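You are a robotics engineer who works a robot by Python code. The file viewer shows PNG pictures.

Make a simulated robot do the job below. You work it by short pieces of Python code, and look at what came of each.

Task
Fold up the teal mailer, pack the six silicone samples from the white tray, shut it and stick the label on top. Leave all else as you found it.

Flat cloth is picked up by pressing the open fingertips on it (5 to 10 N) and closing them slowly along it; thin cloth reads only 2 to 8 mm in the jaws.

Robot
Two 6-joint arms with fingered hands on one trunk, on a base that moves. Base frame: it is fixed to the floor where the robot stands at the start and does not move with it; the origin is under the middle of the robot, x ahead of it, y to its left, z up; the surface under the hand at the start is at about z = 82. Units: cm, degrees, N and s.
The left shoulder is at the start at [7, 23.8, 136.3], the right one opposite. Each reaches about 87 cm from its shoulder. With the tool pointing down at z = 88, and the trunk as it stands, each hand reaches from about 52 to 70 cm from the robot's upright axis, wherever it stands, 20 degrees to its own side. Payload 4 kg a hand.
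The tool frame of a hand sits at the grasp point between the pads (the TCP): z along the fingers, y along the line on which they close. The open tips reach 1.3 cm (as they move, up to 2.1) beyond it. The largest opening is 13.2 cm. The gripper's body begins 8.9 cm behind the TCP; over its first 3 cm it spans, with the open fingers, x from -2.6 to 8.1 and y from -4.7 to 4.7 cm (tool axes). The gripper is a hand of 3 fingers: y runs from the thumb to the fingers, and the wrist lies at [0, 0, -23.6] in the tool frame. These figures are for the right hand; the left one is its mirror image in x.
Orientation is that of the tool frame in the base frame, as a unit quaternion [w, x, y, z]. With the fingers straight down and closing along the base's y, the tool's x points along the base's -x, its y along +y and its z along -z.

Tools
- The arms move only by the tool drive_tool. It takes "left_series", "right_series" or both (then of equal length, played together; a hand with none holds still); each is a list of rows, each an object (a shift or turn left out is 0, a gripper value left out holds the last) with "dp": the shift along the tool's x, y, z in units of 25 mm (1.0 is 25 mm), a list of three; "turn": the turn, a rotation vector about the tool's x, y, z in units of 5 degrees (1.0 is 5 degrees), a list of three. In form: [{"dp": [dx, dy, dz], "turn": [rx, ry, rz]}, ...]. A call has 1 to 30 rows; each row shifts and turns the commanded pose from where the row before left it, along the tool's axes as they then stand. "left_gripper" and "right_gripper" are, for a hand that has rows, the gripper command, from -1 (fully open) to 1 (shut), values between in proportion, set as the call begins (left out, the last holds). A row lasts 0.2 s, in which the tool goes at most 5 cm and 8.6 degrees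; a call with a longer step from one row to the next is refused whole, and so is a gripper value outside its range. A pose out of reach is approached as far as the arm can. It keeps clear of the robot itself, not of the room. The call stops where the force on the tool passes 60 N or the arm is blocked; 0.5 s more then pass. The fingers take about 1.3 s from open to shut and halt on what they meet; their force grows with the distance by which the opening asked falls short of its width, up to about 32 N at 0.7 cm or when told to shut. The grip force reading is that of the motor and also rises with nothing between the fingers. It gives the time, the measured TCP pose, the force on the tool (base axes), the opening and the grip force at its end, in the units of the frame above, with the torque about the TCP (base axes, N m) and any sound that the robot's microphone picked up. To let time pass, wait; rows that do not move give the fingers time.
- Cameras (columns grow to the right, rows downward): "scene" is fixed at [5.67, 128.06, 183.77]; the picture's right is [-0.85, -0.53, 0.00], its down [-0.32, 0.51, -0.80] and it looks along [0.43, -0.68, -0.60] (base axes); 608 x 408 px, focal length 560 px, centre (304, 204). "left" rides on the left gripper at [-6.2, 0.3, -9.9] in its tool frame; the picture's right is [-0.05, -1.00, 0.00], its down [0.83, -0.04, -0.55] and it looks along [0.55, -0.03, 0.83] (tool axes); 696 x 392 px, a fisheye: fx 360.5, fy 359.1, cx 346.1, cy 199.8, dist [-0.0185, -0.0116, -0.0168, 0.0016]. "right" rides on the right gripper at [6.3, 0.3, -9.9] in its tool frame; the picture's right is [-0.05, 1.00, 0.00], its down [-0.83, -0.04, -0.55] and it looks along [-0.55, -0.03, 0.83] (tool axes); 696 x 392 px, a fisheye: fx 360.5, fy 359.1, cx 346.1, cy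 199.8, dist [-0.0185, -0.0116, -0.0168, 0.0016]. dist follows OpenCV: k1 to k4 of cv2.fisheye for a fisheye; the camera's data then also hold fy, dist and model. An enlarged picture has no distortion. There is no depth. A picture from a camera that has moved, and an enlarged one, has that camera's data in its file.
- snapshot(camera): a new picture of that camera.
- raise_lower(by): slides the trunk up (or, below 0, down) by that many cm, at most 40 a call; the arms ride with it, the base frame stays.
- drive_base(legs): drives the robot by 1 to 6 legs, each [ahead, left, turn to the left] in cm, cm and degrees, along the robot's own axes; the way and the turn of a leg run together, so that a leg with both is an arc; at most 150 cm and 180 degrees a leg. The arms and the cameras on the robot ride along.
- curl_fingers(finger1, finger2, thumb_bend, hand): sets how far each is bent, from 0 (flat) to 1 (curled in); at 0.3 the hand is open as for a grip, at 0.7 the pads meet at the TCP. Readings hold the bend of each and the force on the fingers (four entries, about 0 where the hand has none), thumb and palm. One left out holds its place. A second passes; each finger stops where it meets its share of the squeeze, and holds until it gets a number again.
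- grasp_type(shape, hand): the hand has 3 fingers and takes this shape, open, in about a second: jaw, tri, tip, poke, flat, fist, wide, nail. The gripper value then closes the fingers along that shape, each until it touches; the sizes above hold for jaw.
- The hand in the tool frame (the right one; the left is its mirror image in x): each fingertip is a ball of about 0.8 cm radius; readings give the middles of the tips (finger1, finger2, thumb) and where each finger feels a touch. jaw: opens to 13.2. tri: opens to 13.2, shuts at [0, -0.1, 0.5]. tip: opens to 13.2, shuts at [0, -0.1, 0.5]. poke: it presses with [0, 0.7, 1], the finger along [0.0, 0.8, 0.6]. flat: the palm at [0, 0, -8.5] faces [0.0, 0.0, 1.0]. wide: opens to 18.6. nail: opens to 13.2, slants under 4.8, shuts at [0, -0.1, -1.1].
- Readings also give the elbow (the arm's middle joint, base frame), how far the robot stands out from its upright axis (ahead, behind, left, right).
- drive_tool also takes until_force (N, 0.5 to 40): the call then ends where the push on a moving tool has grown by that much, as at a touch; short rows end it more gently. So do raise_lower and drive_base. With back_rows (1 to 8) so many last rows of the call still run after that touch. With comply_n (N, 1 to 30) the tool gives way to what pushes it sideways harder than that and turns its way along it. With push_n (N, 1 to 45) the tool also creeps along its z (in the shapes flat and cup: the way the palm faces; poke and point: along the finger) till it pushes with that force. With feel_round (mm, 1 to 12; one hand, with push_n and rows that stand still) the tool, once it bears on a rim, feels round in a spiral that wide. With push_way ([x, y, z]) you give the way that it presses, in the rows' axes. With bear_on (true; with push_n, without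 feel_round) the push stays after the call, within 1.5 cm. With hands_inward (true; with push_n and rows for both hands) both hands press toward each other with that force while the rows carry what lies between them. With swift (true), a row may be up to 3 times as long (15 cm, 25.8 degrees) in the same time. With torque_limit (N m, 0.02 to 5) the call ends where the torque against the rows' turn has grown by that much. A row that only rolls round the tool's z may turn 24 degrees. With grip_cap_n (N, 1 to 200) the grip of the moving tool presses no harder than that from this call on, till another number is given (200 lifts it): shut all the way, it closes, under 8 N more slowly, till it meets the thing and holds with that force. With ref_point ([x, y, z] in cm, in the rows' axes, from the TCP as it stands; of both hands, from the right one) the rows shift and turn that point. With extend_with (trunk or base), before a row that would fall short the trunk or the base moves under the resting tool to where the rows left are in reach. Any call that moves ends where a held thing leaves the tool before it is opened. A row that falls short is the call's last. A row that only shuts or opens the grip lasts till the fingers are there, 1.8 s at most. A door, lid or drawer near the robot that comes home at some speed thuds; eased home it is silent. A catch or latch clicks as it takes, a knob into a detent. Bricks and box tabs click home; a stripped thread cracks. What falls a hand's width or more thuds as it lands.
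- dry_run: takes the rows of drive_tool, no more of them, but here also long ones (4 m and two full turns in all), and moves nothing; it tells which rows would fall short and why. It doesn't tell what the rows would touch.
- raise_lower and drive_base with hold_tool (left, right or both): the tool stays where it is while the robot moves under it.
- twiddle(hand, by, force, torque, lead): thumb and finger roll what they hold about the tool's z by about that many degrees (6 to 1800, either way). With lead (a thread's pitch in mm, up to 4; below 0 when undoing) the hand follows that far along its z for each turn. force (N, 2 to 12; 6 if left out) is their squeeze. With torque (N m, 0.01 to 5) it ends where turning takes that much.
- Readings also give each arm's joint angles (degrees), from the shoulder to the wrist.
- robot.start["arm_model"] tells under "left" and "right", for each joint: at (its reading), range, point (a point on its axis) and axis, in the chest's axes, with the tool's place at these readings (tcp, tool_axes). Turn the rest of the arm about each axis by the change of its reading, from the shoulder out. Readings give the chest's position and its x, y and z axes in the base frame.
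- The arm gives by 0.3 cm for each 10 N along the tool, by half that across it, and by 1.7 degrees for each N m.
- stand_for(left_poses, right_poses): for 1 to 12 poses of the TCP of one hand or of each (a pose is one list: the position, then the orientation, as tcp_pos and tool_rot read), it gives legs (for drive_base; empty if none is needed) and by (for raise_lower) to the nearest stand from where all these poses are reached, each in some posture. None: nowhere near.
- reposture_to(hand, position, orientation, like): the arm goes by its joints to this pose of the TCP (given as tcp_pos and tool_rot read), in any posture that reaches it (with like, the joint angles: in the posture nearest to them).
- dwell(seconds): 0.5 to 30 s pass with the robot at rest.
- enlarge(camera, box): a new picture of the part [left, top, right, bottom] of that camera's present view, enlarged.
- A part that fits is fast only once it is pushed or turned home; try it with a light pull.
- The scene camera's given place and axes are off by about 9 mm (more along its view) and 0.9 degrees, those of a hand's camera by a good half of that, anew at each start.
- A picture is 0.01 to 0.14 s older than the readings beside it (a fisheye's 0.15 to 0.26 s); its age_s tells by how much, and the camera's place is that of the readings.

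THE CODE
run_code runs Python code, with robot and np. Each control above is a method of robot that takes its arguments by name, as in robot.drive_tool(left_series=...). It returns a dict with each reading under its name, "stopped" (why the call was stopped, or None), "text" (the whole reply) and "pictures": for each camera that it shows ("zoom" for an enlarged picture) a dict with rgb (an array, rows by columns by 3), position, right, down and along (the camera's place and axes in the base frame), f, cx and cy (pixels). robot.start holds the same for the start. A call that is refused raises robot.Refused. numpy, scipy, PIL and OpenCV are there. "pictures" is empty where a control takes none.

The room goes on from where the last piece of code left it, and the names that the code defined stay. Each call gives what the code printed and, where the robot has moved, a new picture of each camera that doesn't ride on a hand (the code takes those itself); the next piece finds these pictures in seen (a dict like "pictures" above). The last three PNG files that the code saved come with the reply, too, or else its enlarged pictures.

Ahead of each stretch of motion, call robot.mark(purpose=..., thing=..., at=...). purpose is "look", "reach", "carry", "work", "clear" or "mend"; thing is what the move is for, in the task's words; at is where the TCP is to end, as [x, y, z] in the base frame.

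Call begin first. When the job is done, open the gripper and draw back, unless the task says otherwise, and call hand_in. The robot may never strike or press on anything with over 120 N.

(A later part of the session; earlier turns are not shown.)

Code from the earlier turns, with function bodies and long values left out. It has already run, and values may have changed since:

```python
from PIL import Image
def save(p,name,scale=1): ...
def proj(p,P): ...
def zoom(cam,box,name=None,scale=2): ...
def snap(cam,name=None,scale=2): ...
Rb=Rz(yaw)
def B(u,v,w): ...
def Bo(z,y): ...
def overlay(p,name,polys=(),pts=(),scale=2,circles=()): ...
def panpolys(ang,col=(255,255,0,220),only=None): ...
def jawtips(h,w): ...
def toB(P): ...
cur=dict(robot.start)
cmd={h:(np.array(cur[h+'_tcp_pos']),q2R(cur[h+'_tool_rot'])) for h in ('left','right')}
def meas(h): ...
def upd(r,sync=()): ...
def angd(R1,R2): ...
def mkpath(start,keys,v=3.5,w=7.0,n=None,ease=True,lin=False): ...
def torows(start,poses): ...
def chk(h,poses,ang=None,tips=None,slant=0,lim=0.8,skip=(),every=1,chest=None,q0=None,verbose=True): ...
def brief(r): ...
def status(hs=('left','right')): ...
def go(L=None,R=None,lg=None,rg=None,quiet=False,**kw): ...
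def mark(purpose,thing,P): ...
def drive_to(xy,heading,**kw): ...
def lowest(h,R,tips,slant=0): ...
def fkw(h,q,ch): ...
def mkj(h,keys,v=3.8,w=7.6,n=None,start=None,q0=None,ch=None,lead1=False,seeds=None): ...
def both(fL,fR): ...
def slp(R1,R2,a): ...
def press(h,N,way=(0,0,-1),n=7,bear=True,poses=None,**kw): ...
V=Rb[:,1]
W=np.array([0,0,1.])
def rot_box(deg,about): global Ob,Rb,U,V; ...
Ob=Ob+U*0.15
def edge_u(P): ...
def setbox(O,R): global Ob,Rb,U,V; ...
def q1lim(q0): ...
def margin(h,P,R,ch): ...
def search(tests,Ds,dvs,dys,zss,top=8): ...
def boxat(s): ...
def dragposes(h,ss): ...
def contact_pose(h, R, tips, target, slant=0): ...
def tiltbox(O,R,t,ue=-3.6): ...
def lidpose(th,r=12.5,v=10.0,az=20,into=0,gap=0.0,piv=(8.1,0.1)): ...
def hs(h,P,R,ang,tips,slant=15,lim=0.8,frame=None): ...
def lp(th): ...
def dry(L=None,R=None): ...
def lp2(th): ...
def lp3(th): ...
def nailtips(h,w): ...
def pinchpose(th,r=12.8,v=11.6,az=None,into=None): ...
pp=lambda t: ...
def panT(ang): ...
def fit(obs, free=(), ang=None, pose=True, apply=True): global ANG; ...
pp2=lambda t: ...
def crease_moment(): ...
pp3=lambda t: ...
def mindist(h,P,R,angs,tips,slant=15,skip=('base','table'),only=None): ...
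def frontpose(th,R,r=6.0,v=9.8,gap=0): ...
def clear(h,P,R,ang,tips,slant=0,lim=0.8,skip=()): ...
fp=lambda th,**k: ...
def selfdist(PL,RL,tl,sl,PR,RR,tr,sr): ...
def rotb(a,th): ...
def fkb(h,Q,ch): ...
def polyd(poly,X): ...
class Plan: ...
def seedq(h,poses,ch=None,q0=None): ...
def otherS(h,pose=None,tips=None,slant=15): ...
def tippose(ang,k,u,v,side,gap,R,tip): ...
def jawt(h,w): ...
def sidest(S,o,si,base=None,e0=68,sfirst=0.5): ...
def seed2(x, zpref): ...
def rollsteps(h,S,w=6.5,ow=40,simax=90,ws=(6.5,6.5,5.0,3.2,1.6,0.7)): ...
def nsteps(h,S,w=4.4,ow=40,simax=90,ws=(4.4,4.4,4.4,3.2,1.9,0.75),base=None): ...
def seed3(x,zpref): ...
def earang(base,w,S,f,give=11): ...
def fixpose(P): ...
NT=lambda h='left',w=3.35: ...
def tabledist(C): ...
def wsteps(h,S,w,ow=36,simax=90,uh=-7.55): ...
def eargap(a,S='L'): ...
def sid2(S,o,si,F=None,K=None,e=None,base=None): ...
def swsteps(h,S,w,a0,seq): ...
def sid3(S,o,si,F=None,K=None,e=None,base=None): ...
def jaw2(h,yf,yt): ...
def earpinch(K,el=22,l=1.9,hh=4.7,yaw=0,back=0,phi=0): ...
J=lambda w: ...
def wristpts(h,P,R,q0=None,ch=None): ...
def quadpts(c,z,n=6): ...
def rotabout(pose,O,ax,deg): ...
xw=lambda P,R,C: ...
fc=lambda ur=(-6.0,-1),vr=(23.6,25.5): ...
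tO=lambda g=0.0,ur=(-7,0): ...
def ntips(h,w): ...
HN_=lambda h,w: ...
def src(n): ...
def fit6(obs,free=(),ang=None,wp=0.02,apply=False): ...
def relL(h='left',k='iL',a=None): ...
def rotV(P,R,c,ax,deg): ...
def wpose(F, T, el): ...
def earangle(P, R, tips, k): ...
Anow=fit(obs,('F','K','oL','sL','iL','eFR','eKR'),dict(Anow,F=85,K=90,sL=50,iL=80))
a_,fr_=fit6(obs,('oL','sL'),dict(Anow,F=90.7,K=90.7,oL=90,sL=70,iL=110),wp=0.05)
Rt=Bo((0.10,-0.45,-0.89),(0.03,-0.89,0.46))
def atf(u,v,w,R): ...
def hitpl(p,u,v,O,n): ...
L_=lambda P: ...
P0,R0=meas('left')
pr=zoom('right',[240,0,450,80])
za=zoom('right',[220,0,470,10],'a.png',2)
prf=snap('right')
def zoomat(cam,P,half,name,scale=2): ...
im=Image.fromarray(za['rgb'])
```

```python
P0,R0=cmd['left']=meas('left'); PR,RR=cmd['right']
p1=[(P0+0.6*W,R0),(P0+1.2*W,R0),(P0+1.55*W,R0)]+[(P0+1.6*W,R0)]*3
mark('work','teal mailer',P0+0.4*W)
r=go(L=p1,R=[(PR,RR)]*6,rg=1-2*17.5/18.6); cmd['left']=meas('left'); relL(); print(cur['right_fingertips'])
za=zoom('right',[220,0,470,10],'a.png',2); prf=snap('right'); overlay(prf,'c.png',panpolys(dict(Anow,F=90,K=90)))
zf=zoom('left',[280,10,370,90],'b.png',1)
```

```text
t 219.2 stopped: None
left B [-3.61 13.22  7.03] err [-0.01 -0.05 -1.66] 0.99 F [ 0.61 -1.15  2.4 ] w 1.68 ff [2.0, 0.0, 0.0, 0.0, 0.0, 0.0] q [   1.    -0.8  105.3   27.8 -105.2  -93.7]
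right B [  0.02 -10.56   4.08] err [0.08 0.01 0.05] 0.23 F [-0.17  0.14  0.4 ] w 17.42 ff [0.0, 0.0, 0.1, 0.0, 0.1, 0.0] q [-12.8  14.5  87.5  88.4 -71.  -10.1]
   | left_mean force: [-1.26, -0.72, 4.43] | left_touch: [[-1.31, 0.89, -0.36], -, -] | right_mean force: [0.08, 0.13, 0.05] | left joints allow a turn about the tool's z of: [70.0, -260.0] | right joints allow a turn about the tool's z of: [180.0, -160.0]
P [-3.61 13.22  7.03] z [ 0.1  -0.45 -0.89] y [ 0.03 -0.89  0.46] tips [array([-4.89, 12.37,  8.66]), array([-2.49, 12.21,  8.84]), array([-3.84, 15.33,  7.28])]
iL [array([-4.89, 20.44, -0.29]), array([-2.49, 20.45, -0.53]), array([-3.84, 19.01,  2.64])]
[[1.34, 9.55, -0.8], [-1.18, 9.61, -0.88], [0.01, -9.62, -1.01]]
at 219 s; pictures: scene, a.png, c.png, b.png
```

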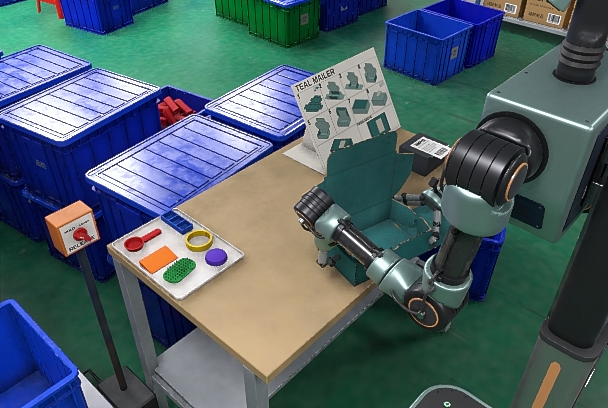

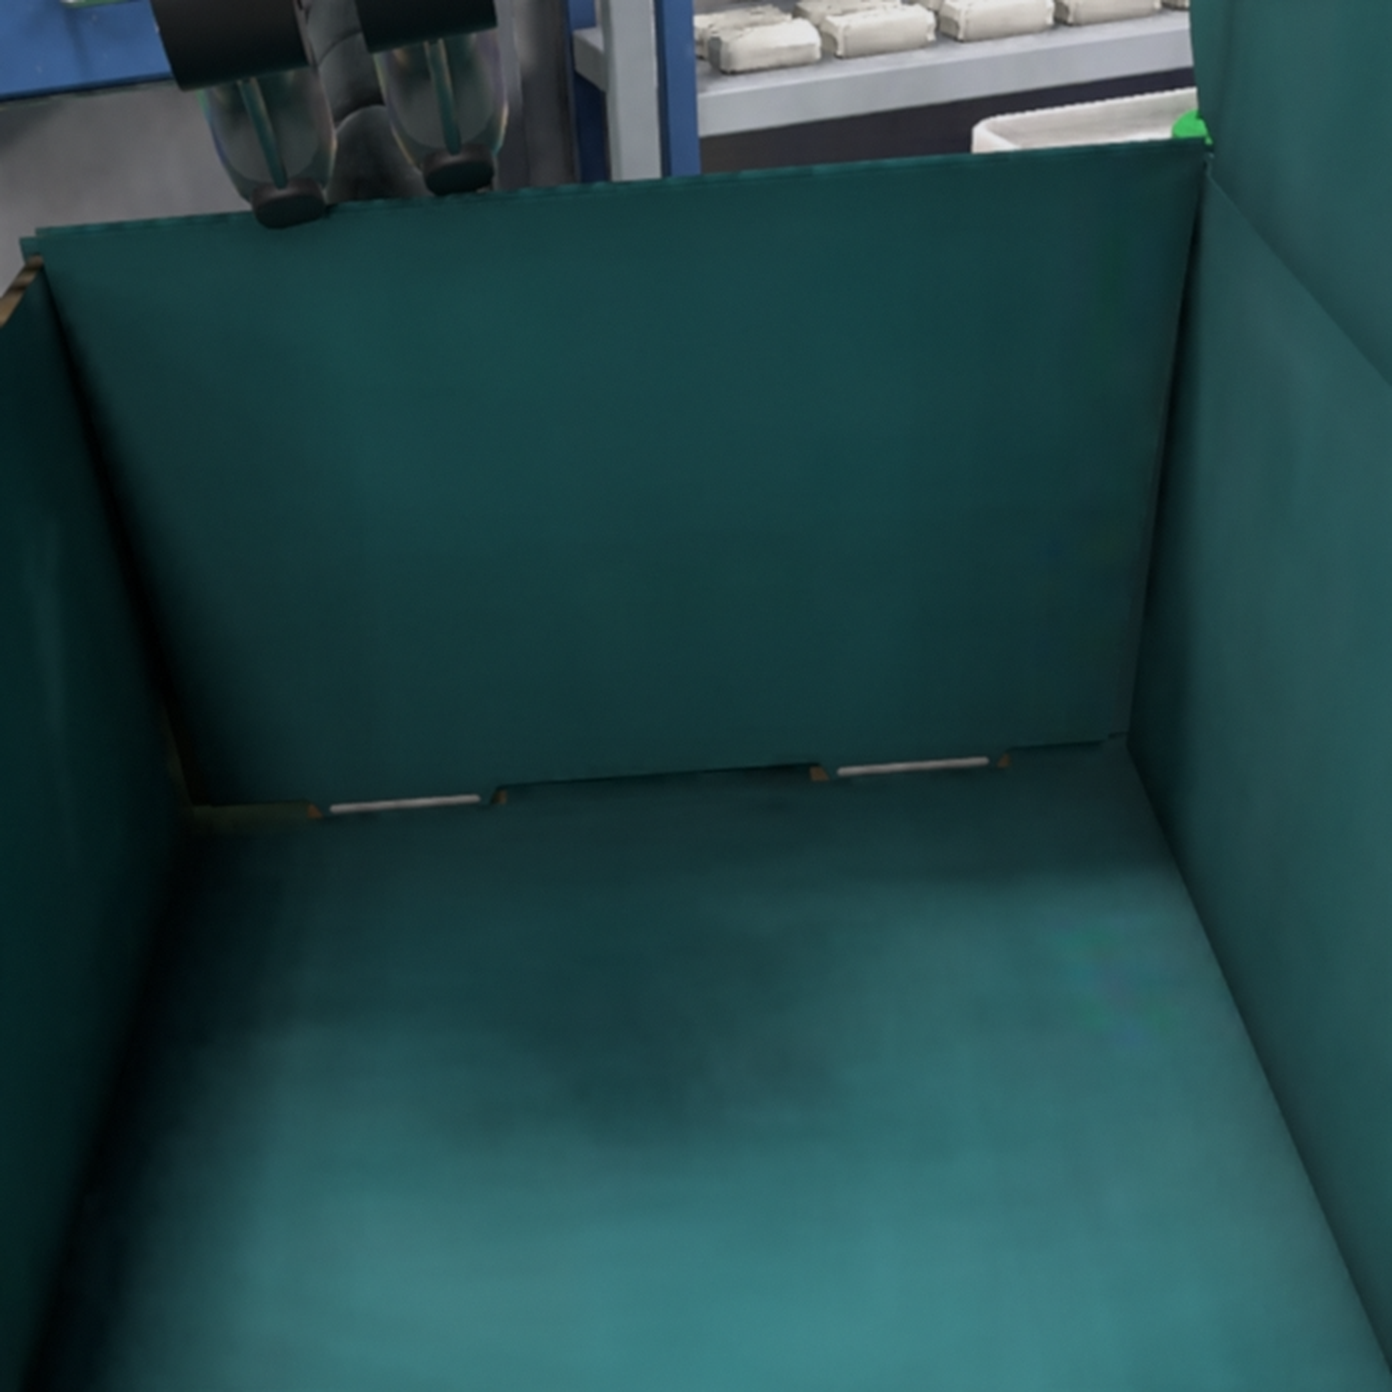

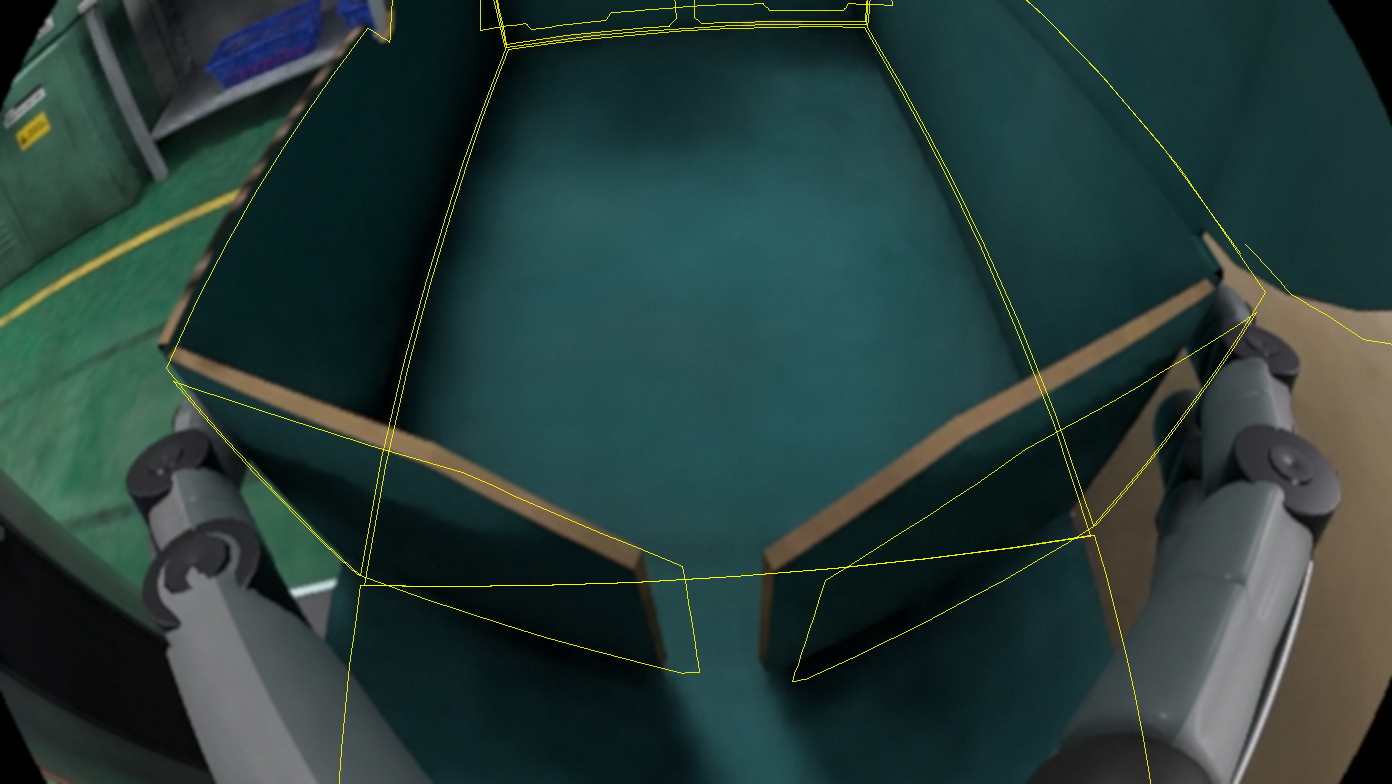

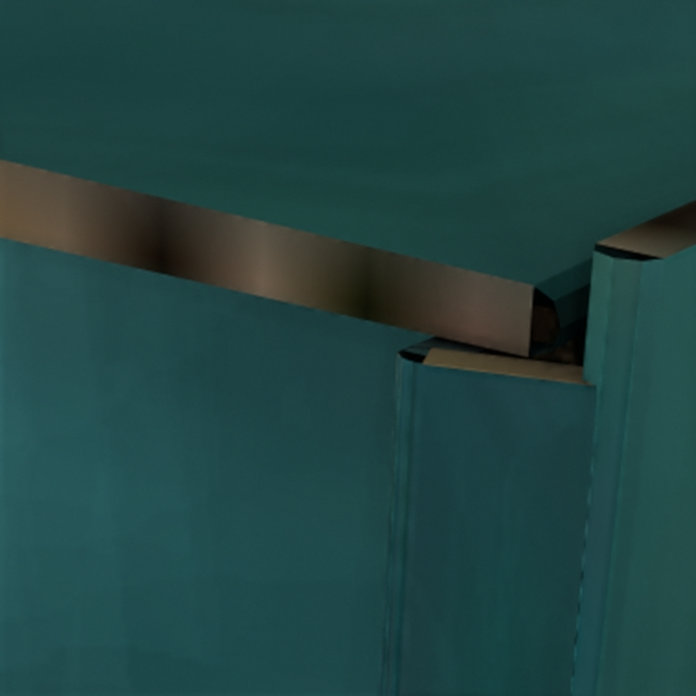

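```python
P0,R0=cmd['left']
r=go(L=[(P0+0.35*W,R0),(P0+0.6*W,R0),(P0+0.6*W,R0)]); cmd['left']=meas('left'); status(['right'])
za=zoom('right',[220,0,470,10],'a.png',2)
zf=zoom('left',[290,20,370,100],'b.png',1); zb=zoom('left',[290,320,350,375],'c.png',1)
```

```text
t 219.9 stopped: None
left B [-3.55 13.17  7.57] err [ 0.06 -0.05 -0.06] 0.22 F [-0.43 -0.52 -0.2 ] w 1.66 ff [0.1, 0.1, 0.0, 0.0, 0.0, 0.1] q [   1.    -0.8  106.1   27.9 -106.1  -93.3]
   | left joints allow a turn about the tool's z of: [70.0, -260.0]
t 219.9 stopped: None
right B [  0.   -10.53   4.08] err [0.06 0.04 0.05] 0.23 F [-0.14 -0.17  0.2 ] w 17.42 ff [0.0, 0.0, 0.0, 0.0, 0.0, 0.0] q [-12.8  14.5  87.5  88.4 -71.  -10.1]
   | left joints allow a turn about the tool's z of: [70.0, -260.0]
at 220 s; pictures: scene, a.png, b.png, c.png
```

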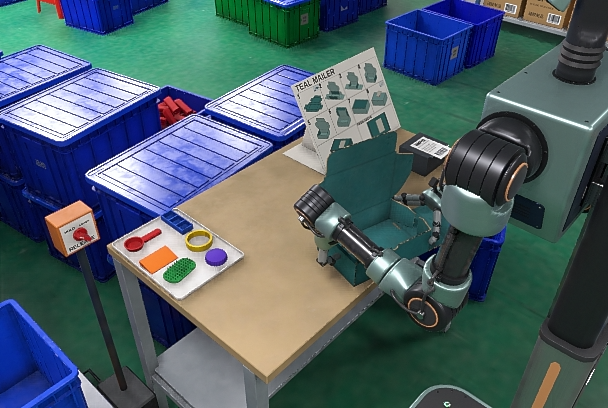

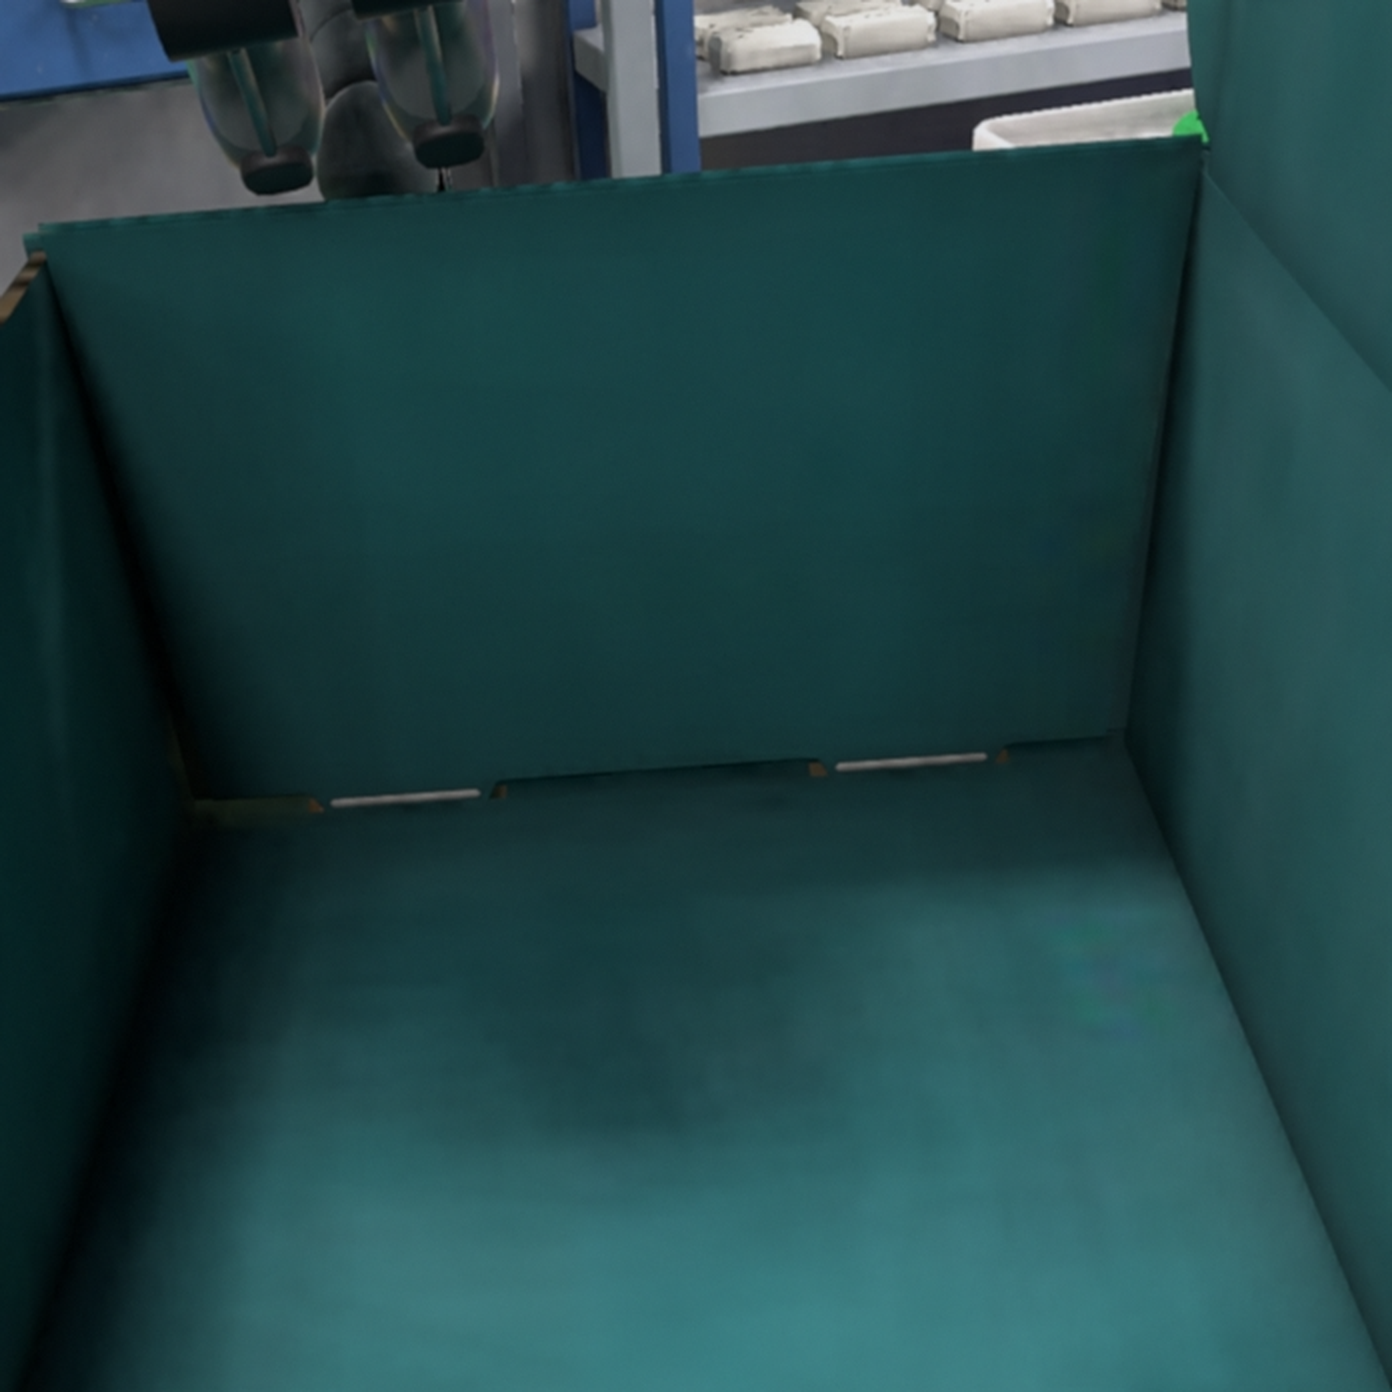

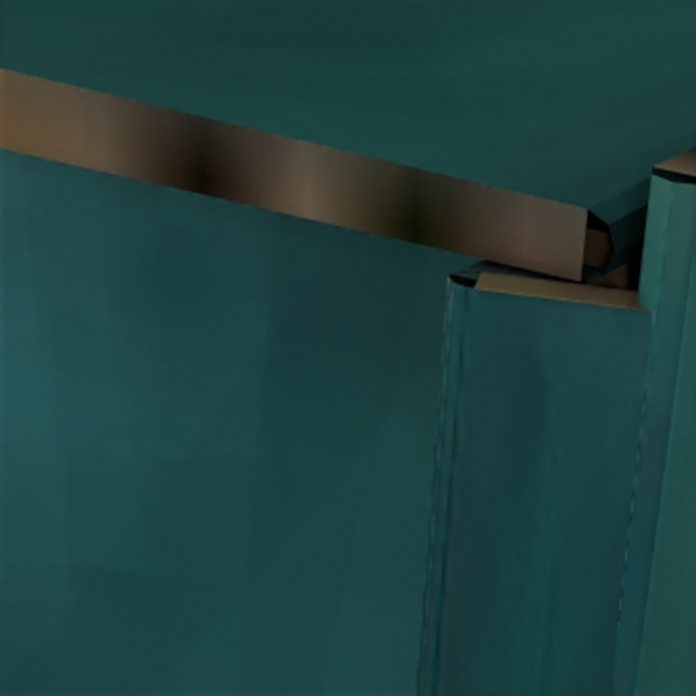

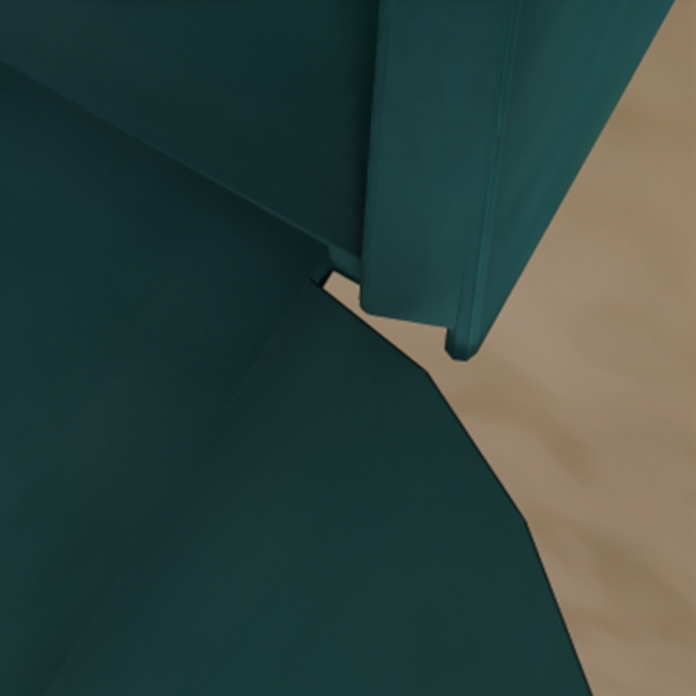

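```python
TL=np.array([[-1.2,1.6,-1.0],[1.2,1.6,-1.0],[0,-1.75,-1.2]]); fm=(TL[0]+TL[1])/2
Rl=Bo((0.02,-0.45,-0.89),(0.03,-0.89,0.45))
keys=[atf(-3.5,11.5,9.6,Rt),atf(-3.5,10.95,8.4,Rt),atf(-3.5,10.95,6,slp(Rt,Rl,0.5)),atf(-3.5,10.95,3.75,Rl)]
p1=mkpath(cmd['left'],keys,v=1.5,w=4)
O_,R_=Ob.copy(),Rb.copy(); setbox(*fr_)
for P,R in p1: print(toB(P+R@fm).round(2),clear('left',P,R,a_,TL,70,0.6,skip=('eFL','eKL')))
setbox(O_,R_)
chk('left',p1,every=3)
mark('reach','teal mailer',p1[-1][0])
r=go(L=p1); relL()
zt=zoom('right',[290,15,340,45],'c.png',1)
```

```text
[-3.25 11.26  9.56] {}
[-3.23 10.66  8.96] {'oL': ('thtip', 0.24), 'sL': ('thtip', 0.36)}
[-3.22 10.54  7.66] {'oL': ('thtip', 0.13), 'sL': ('f2tip', 0.47), 'iL': ('f2tip', 0.35)}
[-3.2  10.54  6.39] {'oL': ('thtip', 0.14), 'iL': ('f2tip', 0.35)}
[-3.18 10.55  5.13] {'oL': ('thtip', 0.15), 'iL': ('f2tip', 0.36)}
[-3.17 10.55  4.18] {'oL': ('thtip', 0.16), 'iL': ('f2tip', 0.37)}
[-3.16 10.55  3.74] {'oL': ('thtip', 0.16), 'iL': ('f2tip', 0.38)}
l 0 [-3.5 12.6  7.9] q [   2.   -2.  106.   27. -107.  -93.]   {}
l 3 [-3.5 11.9  4.8] q [   2.   -3.  100.   24. -103.  -96.]   {}
l 6 [-3.5 11.9  2.1] q [   3.   -4.   93.   23. -101.  -98.]   {}
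left min margin 8.4
t 221.6 stopped: None
left B [-3.5  12.01  2.19] err [0.03 0.08 0.05] 0.28 F [-0.72 -0.1   0.  ] w 1.66 ff [0.0, 0.1, 0.1, 0.0, 0.2, 0.0] q [   2.6   -3.7   94.6   23.1 -101.7  -98.4]
   | left joints allow a turn about the tool's z of: [70.0, -270.0]
P [-3.5  12.01  2.19] z [ 0.02 -0.45 -0.89] y [ 0.03 -0.89  0.45] tips [array([-4.63, 11.  ,  3.86]), array([-2.34, 11.11,  3.95]), array([-3.64, 14.13,  2.46])]
iL [array([-4.63, 24.52,  2.58]), array([-2.34, 24.38,  2.58]), array([-3.64, 22.97,  5.63])]
at 222 s; pictures: scene, c.png
```

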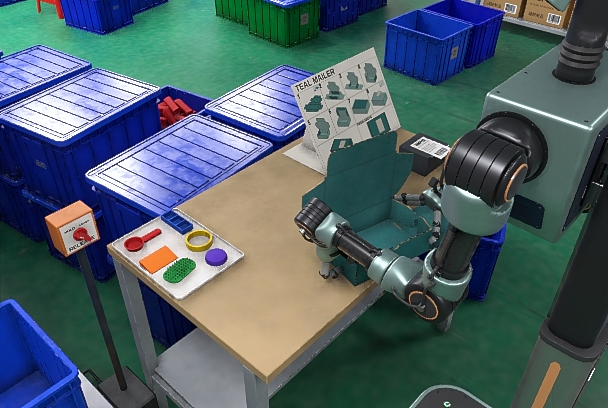

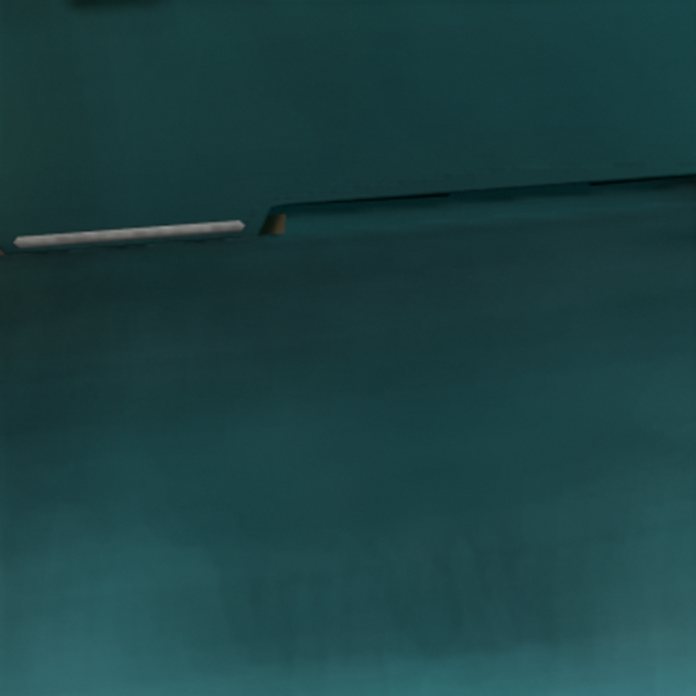

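```python
zt0=zt
P0,R0=cmd['left']
p1=[(P0-W*a,R0) for a in (0.0,0.08,0.16,0.25,0.35,0.45,0.5,0.5)]
mark('work','teal mailer',p1[-1][0])
r=go(L=p1,lg=1,grip_cap_n=4); relL(); print(cur['left_grasp_force'])
zt=zoom('right',[290,15,340,45],'c.png',1); za=zoom('right',[240,0,450,80],'b.png',1)
```

```text
t 224.1 stopped: None
left B [-3.5  12.05  2.01] err [0.03 0.13 0.37] 0.41 F [-0.19 -1.06  4.7 ] w 1.12 ff [2.0, 2.0, 0.1, 0.0, 3.5, 0.1] q [   2.6   -3.6   93.9   23.  -101.   -98.7]
   | left_touch: [[-1.13, 0.72, -1.39], [1.21, 0.72, -1.38], [-0.51, -0.81, -0.47]] | right_touch: [-, -, [0.17, -8.56, -1.89]] | left joints allow a turn about the tool's z of: [70.0, -270.0]
P [-3.5  12.05  2.01] z [ 0.02 -0.45 -0.89] y [ 0.02 -0.89  0.45] tips [array([-4.71, 11.35,  3.58]), array([-2.32, 11.43,  3.58]), array([-3.53, 13.92,  2.53])]
iL [array([-4.71, 24.43,  3.02]), array([-2.32, 24.37,  3.07]), array([-3.53, 23.09,  5.45])]
3.9
at 224 s; pictures: scene, c.png, b.png
```

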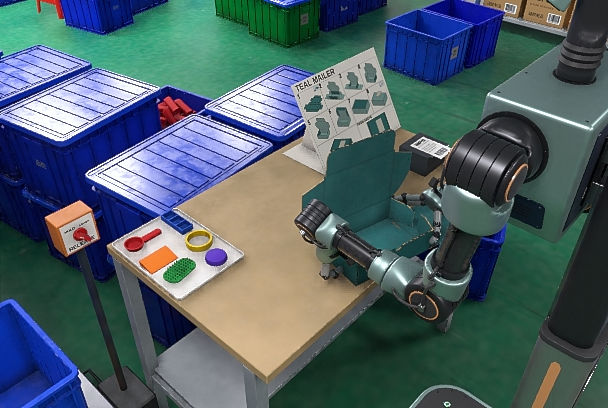

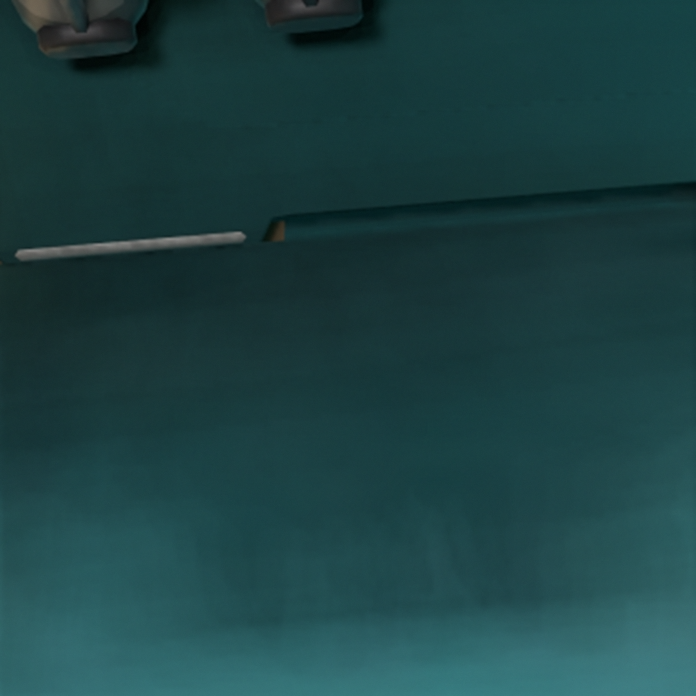

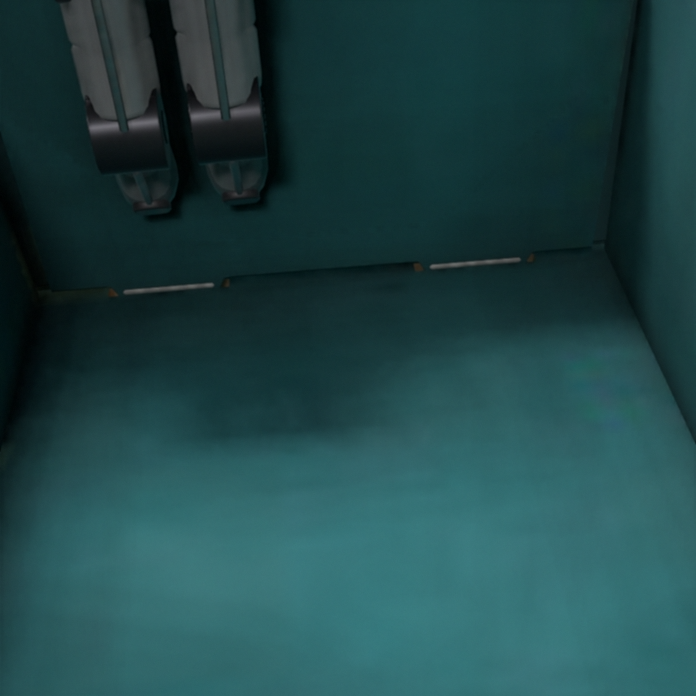

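```python
P0,R0=cmd['left']
p1=[(P0-W*a,R0) for a in (0.12,0.25,0.38,0.5,0.55,0.55)]
mark('work','teal mailer',p1[-1][0])
r=go(L=p1); relL(); print(cur['left_grasp_force'])
zt=zoom('right',[290,15,340,45],'c.png',1); za=zoom('right',[220,0,470,10],'b.png',2)
```

```text
t 225.8 stopped: None
left B [-3.58 12.03  1.39] err [-0.05  0.11  0.3 ] 0.49 F [ 0.65 -0.48  5.6 ] w 1.08 ff [2.7, 2.6, 0.0, 0.0, 5.3, 0.0] q [   2.6   -3.6   93.1   23.  -100.2  -99.1]
   | left_touch: [[-1.1, 0.74, -1.47], [1.26, 0.74, -1.32], [-0.34, -0.76, -0.54]] | left joints allow a turn about the tool's z of: [70.0, -270.0]
P [-3.58 12.03  1.39] z [ 0.03 -0.45 -0.89] y [ 0.02 -0.89  0.45] tips [array([-4.79, 11.32,  2.96]), array([-2.4 , 11.41,  2.96]), array([-3.61, 13.89,  1.91])]
iL [array([-4.79, 24.84,  3.49]), array([-2.4 , 24.77,  3.54]), array([-3.61, 23.5 ,  5.92])]
4.0
at 226 s; pictures: scene, c.png, b.png
```

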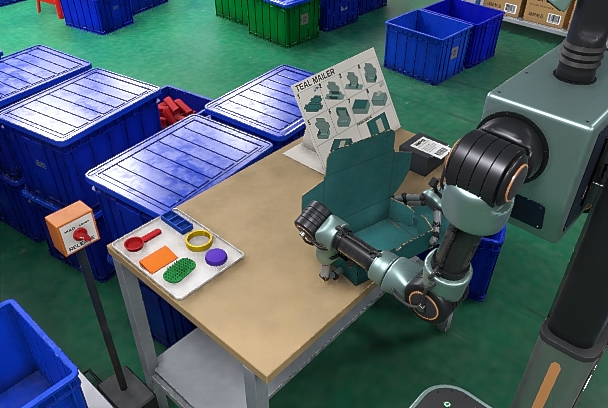

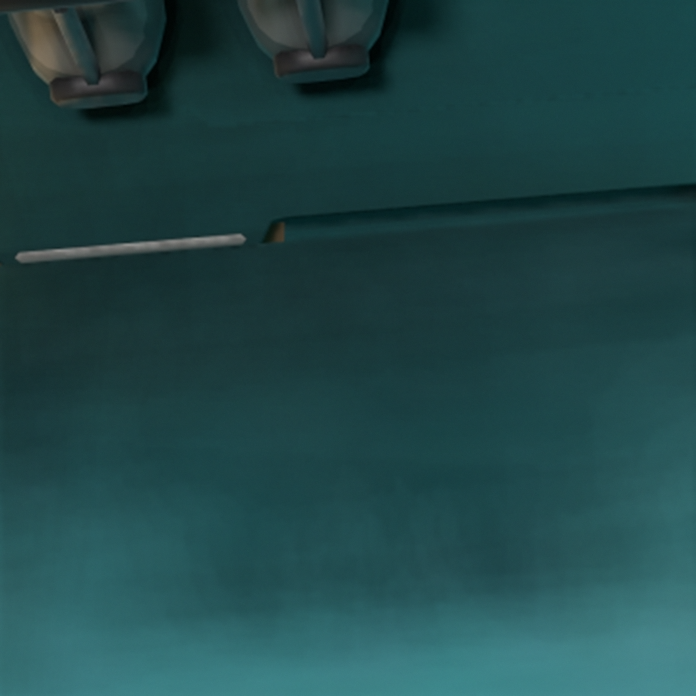

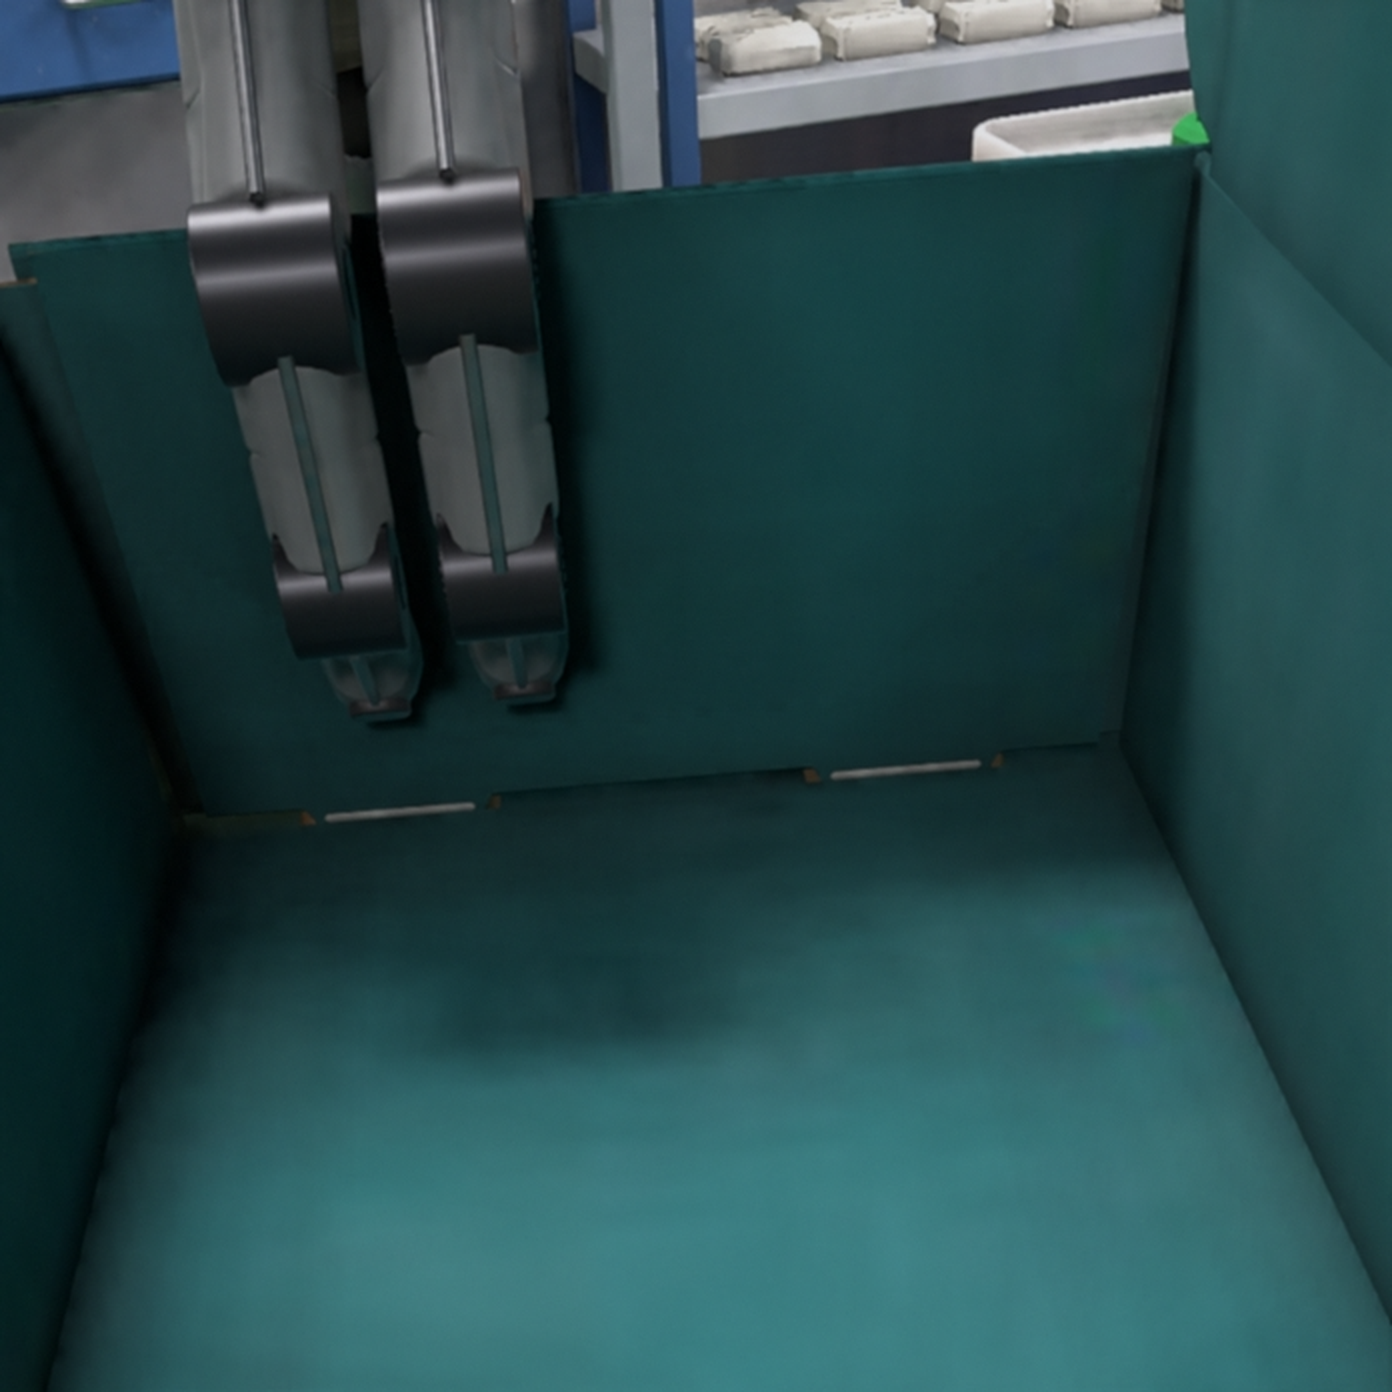

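```python
zl=zoom('left',[230,50,490,392],'a.png',2); prf=snap('right','c.png')
pl=snap('left'); c=proj(pl,B(-8,12.6,7.6)); print(c)
zf=zoom('left',[c[0]-45,c[1]-45,c[0]+45,c[1]+45],'b.png',2)
print(cur['right_finger forces'])
```

```text
[218.99 131.24]
[0.0, 0.0, 0.0, 0.1, 0.2, 0.0]
at 226 s; pictures: a.png, c.png, b.png
```

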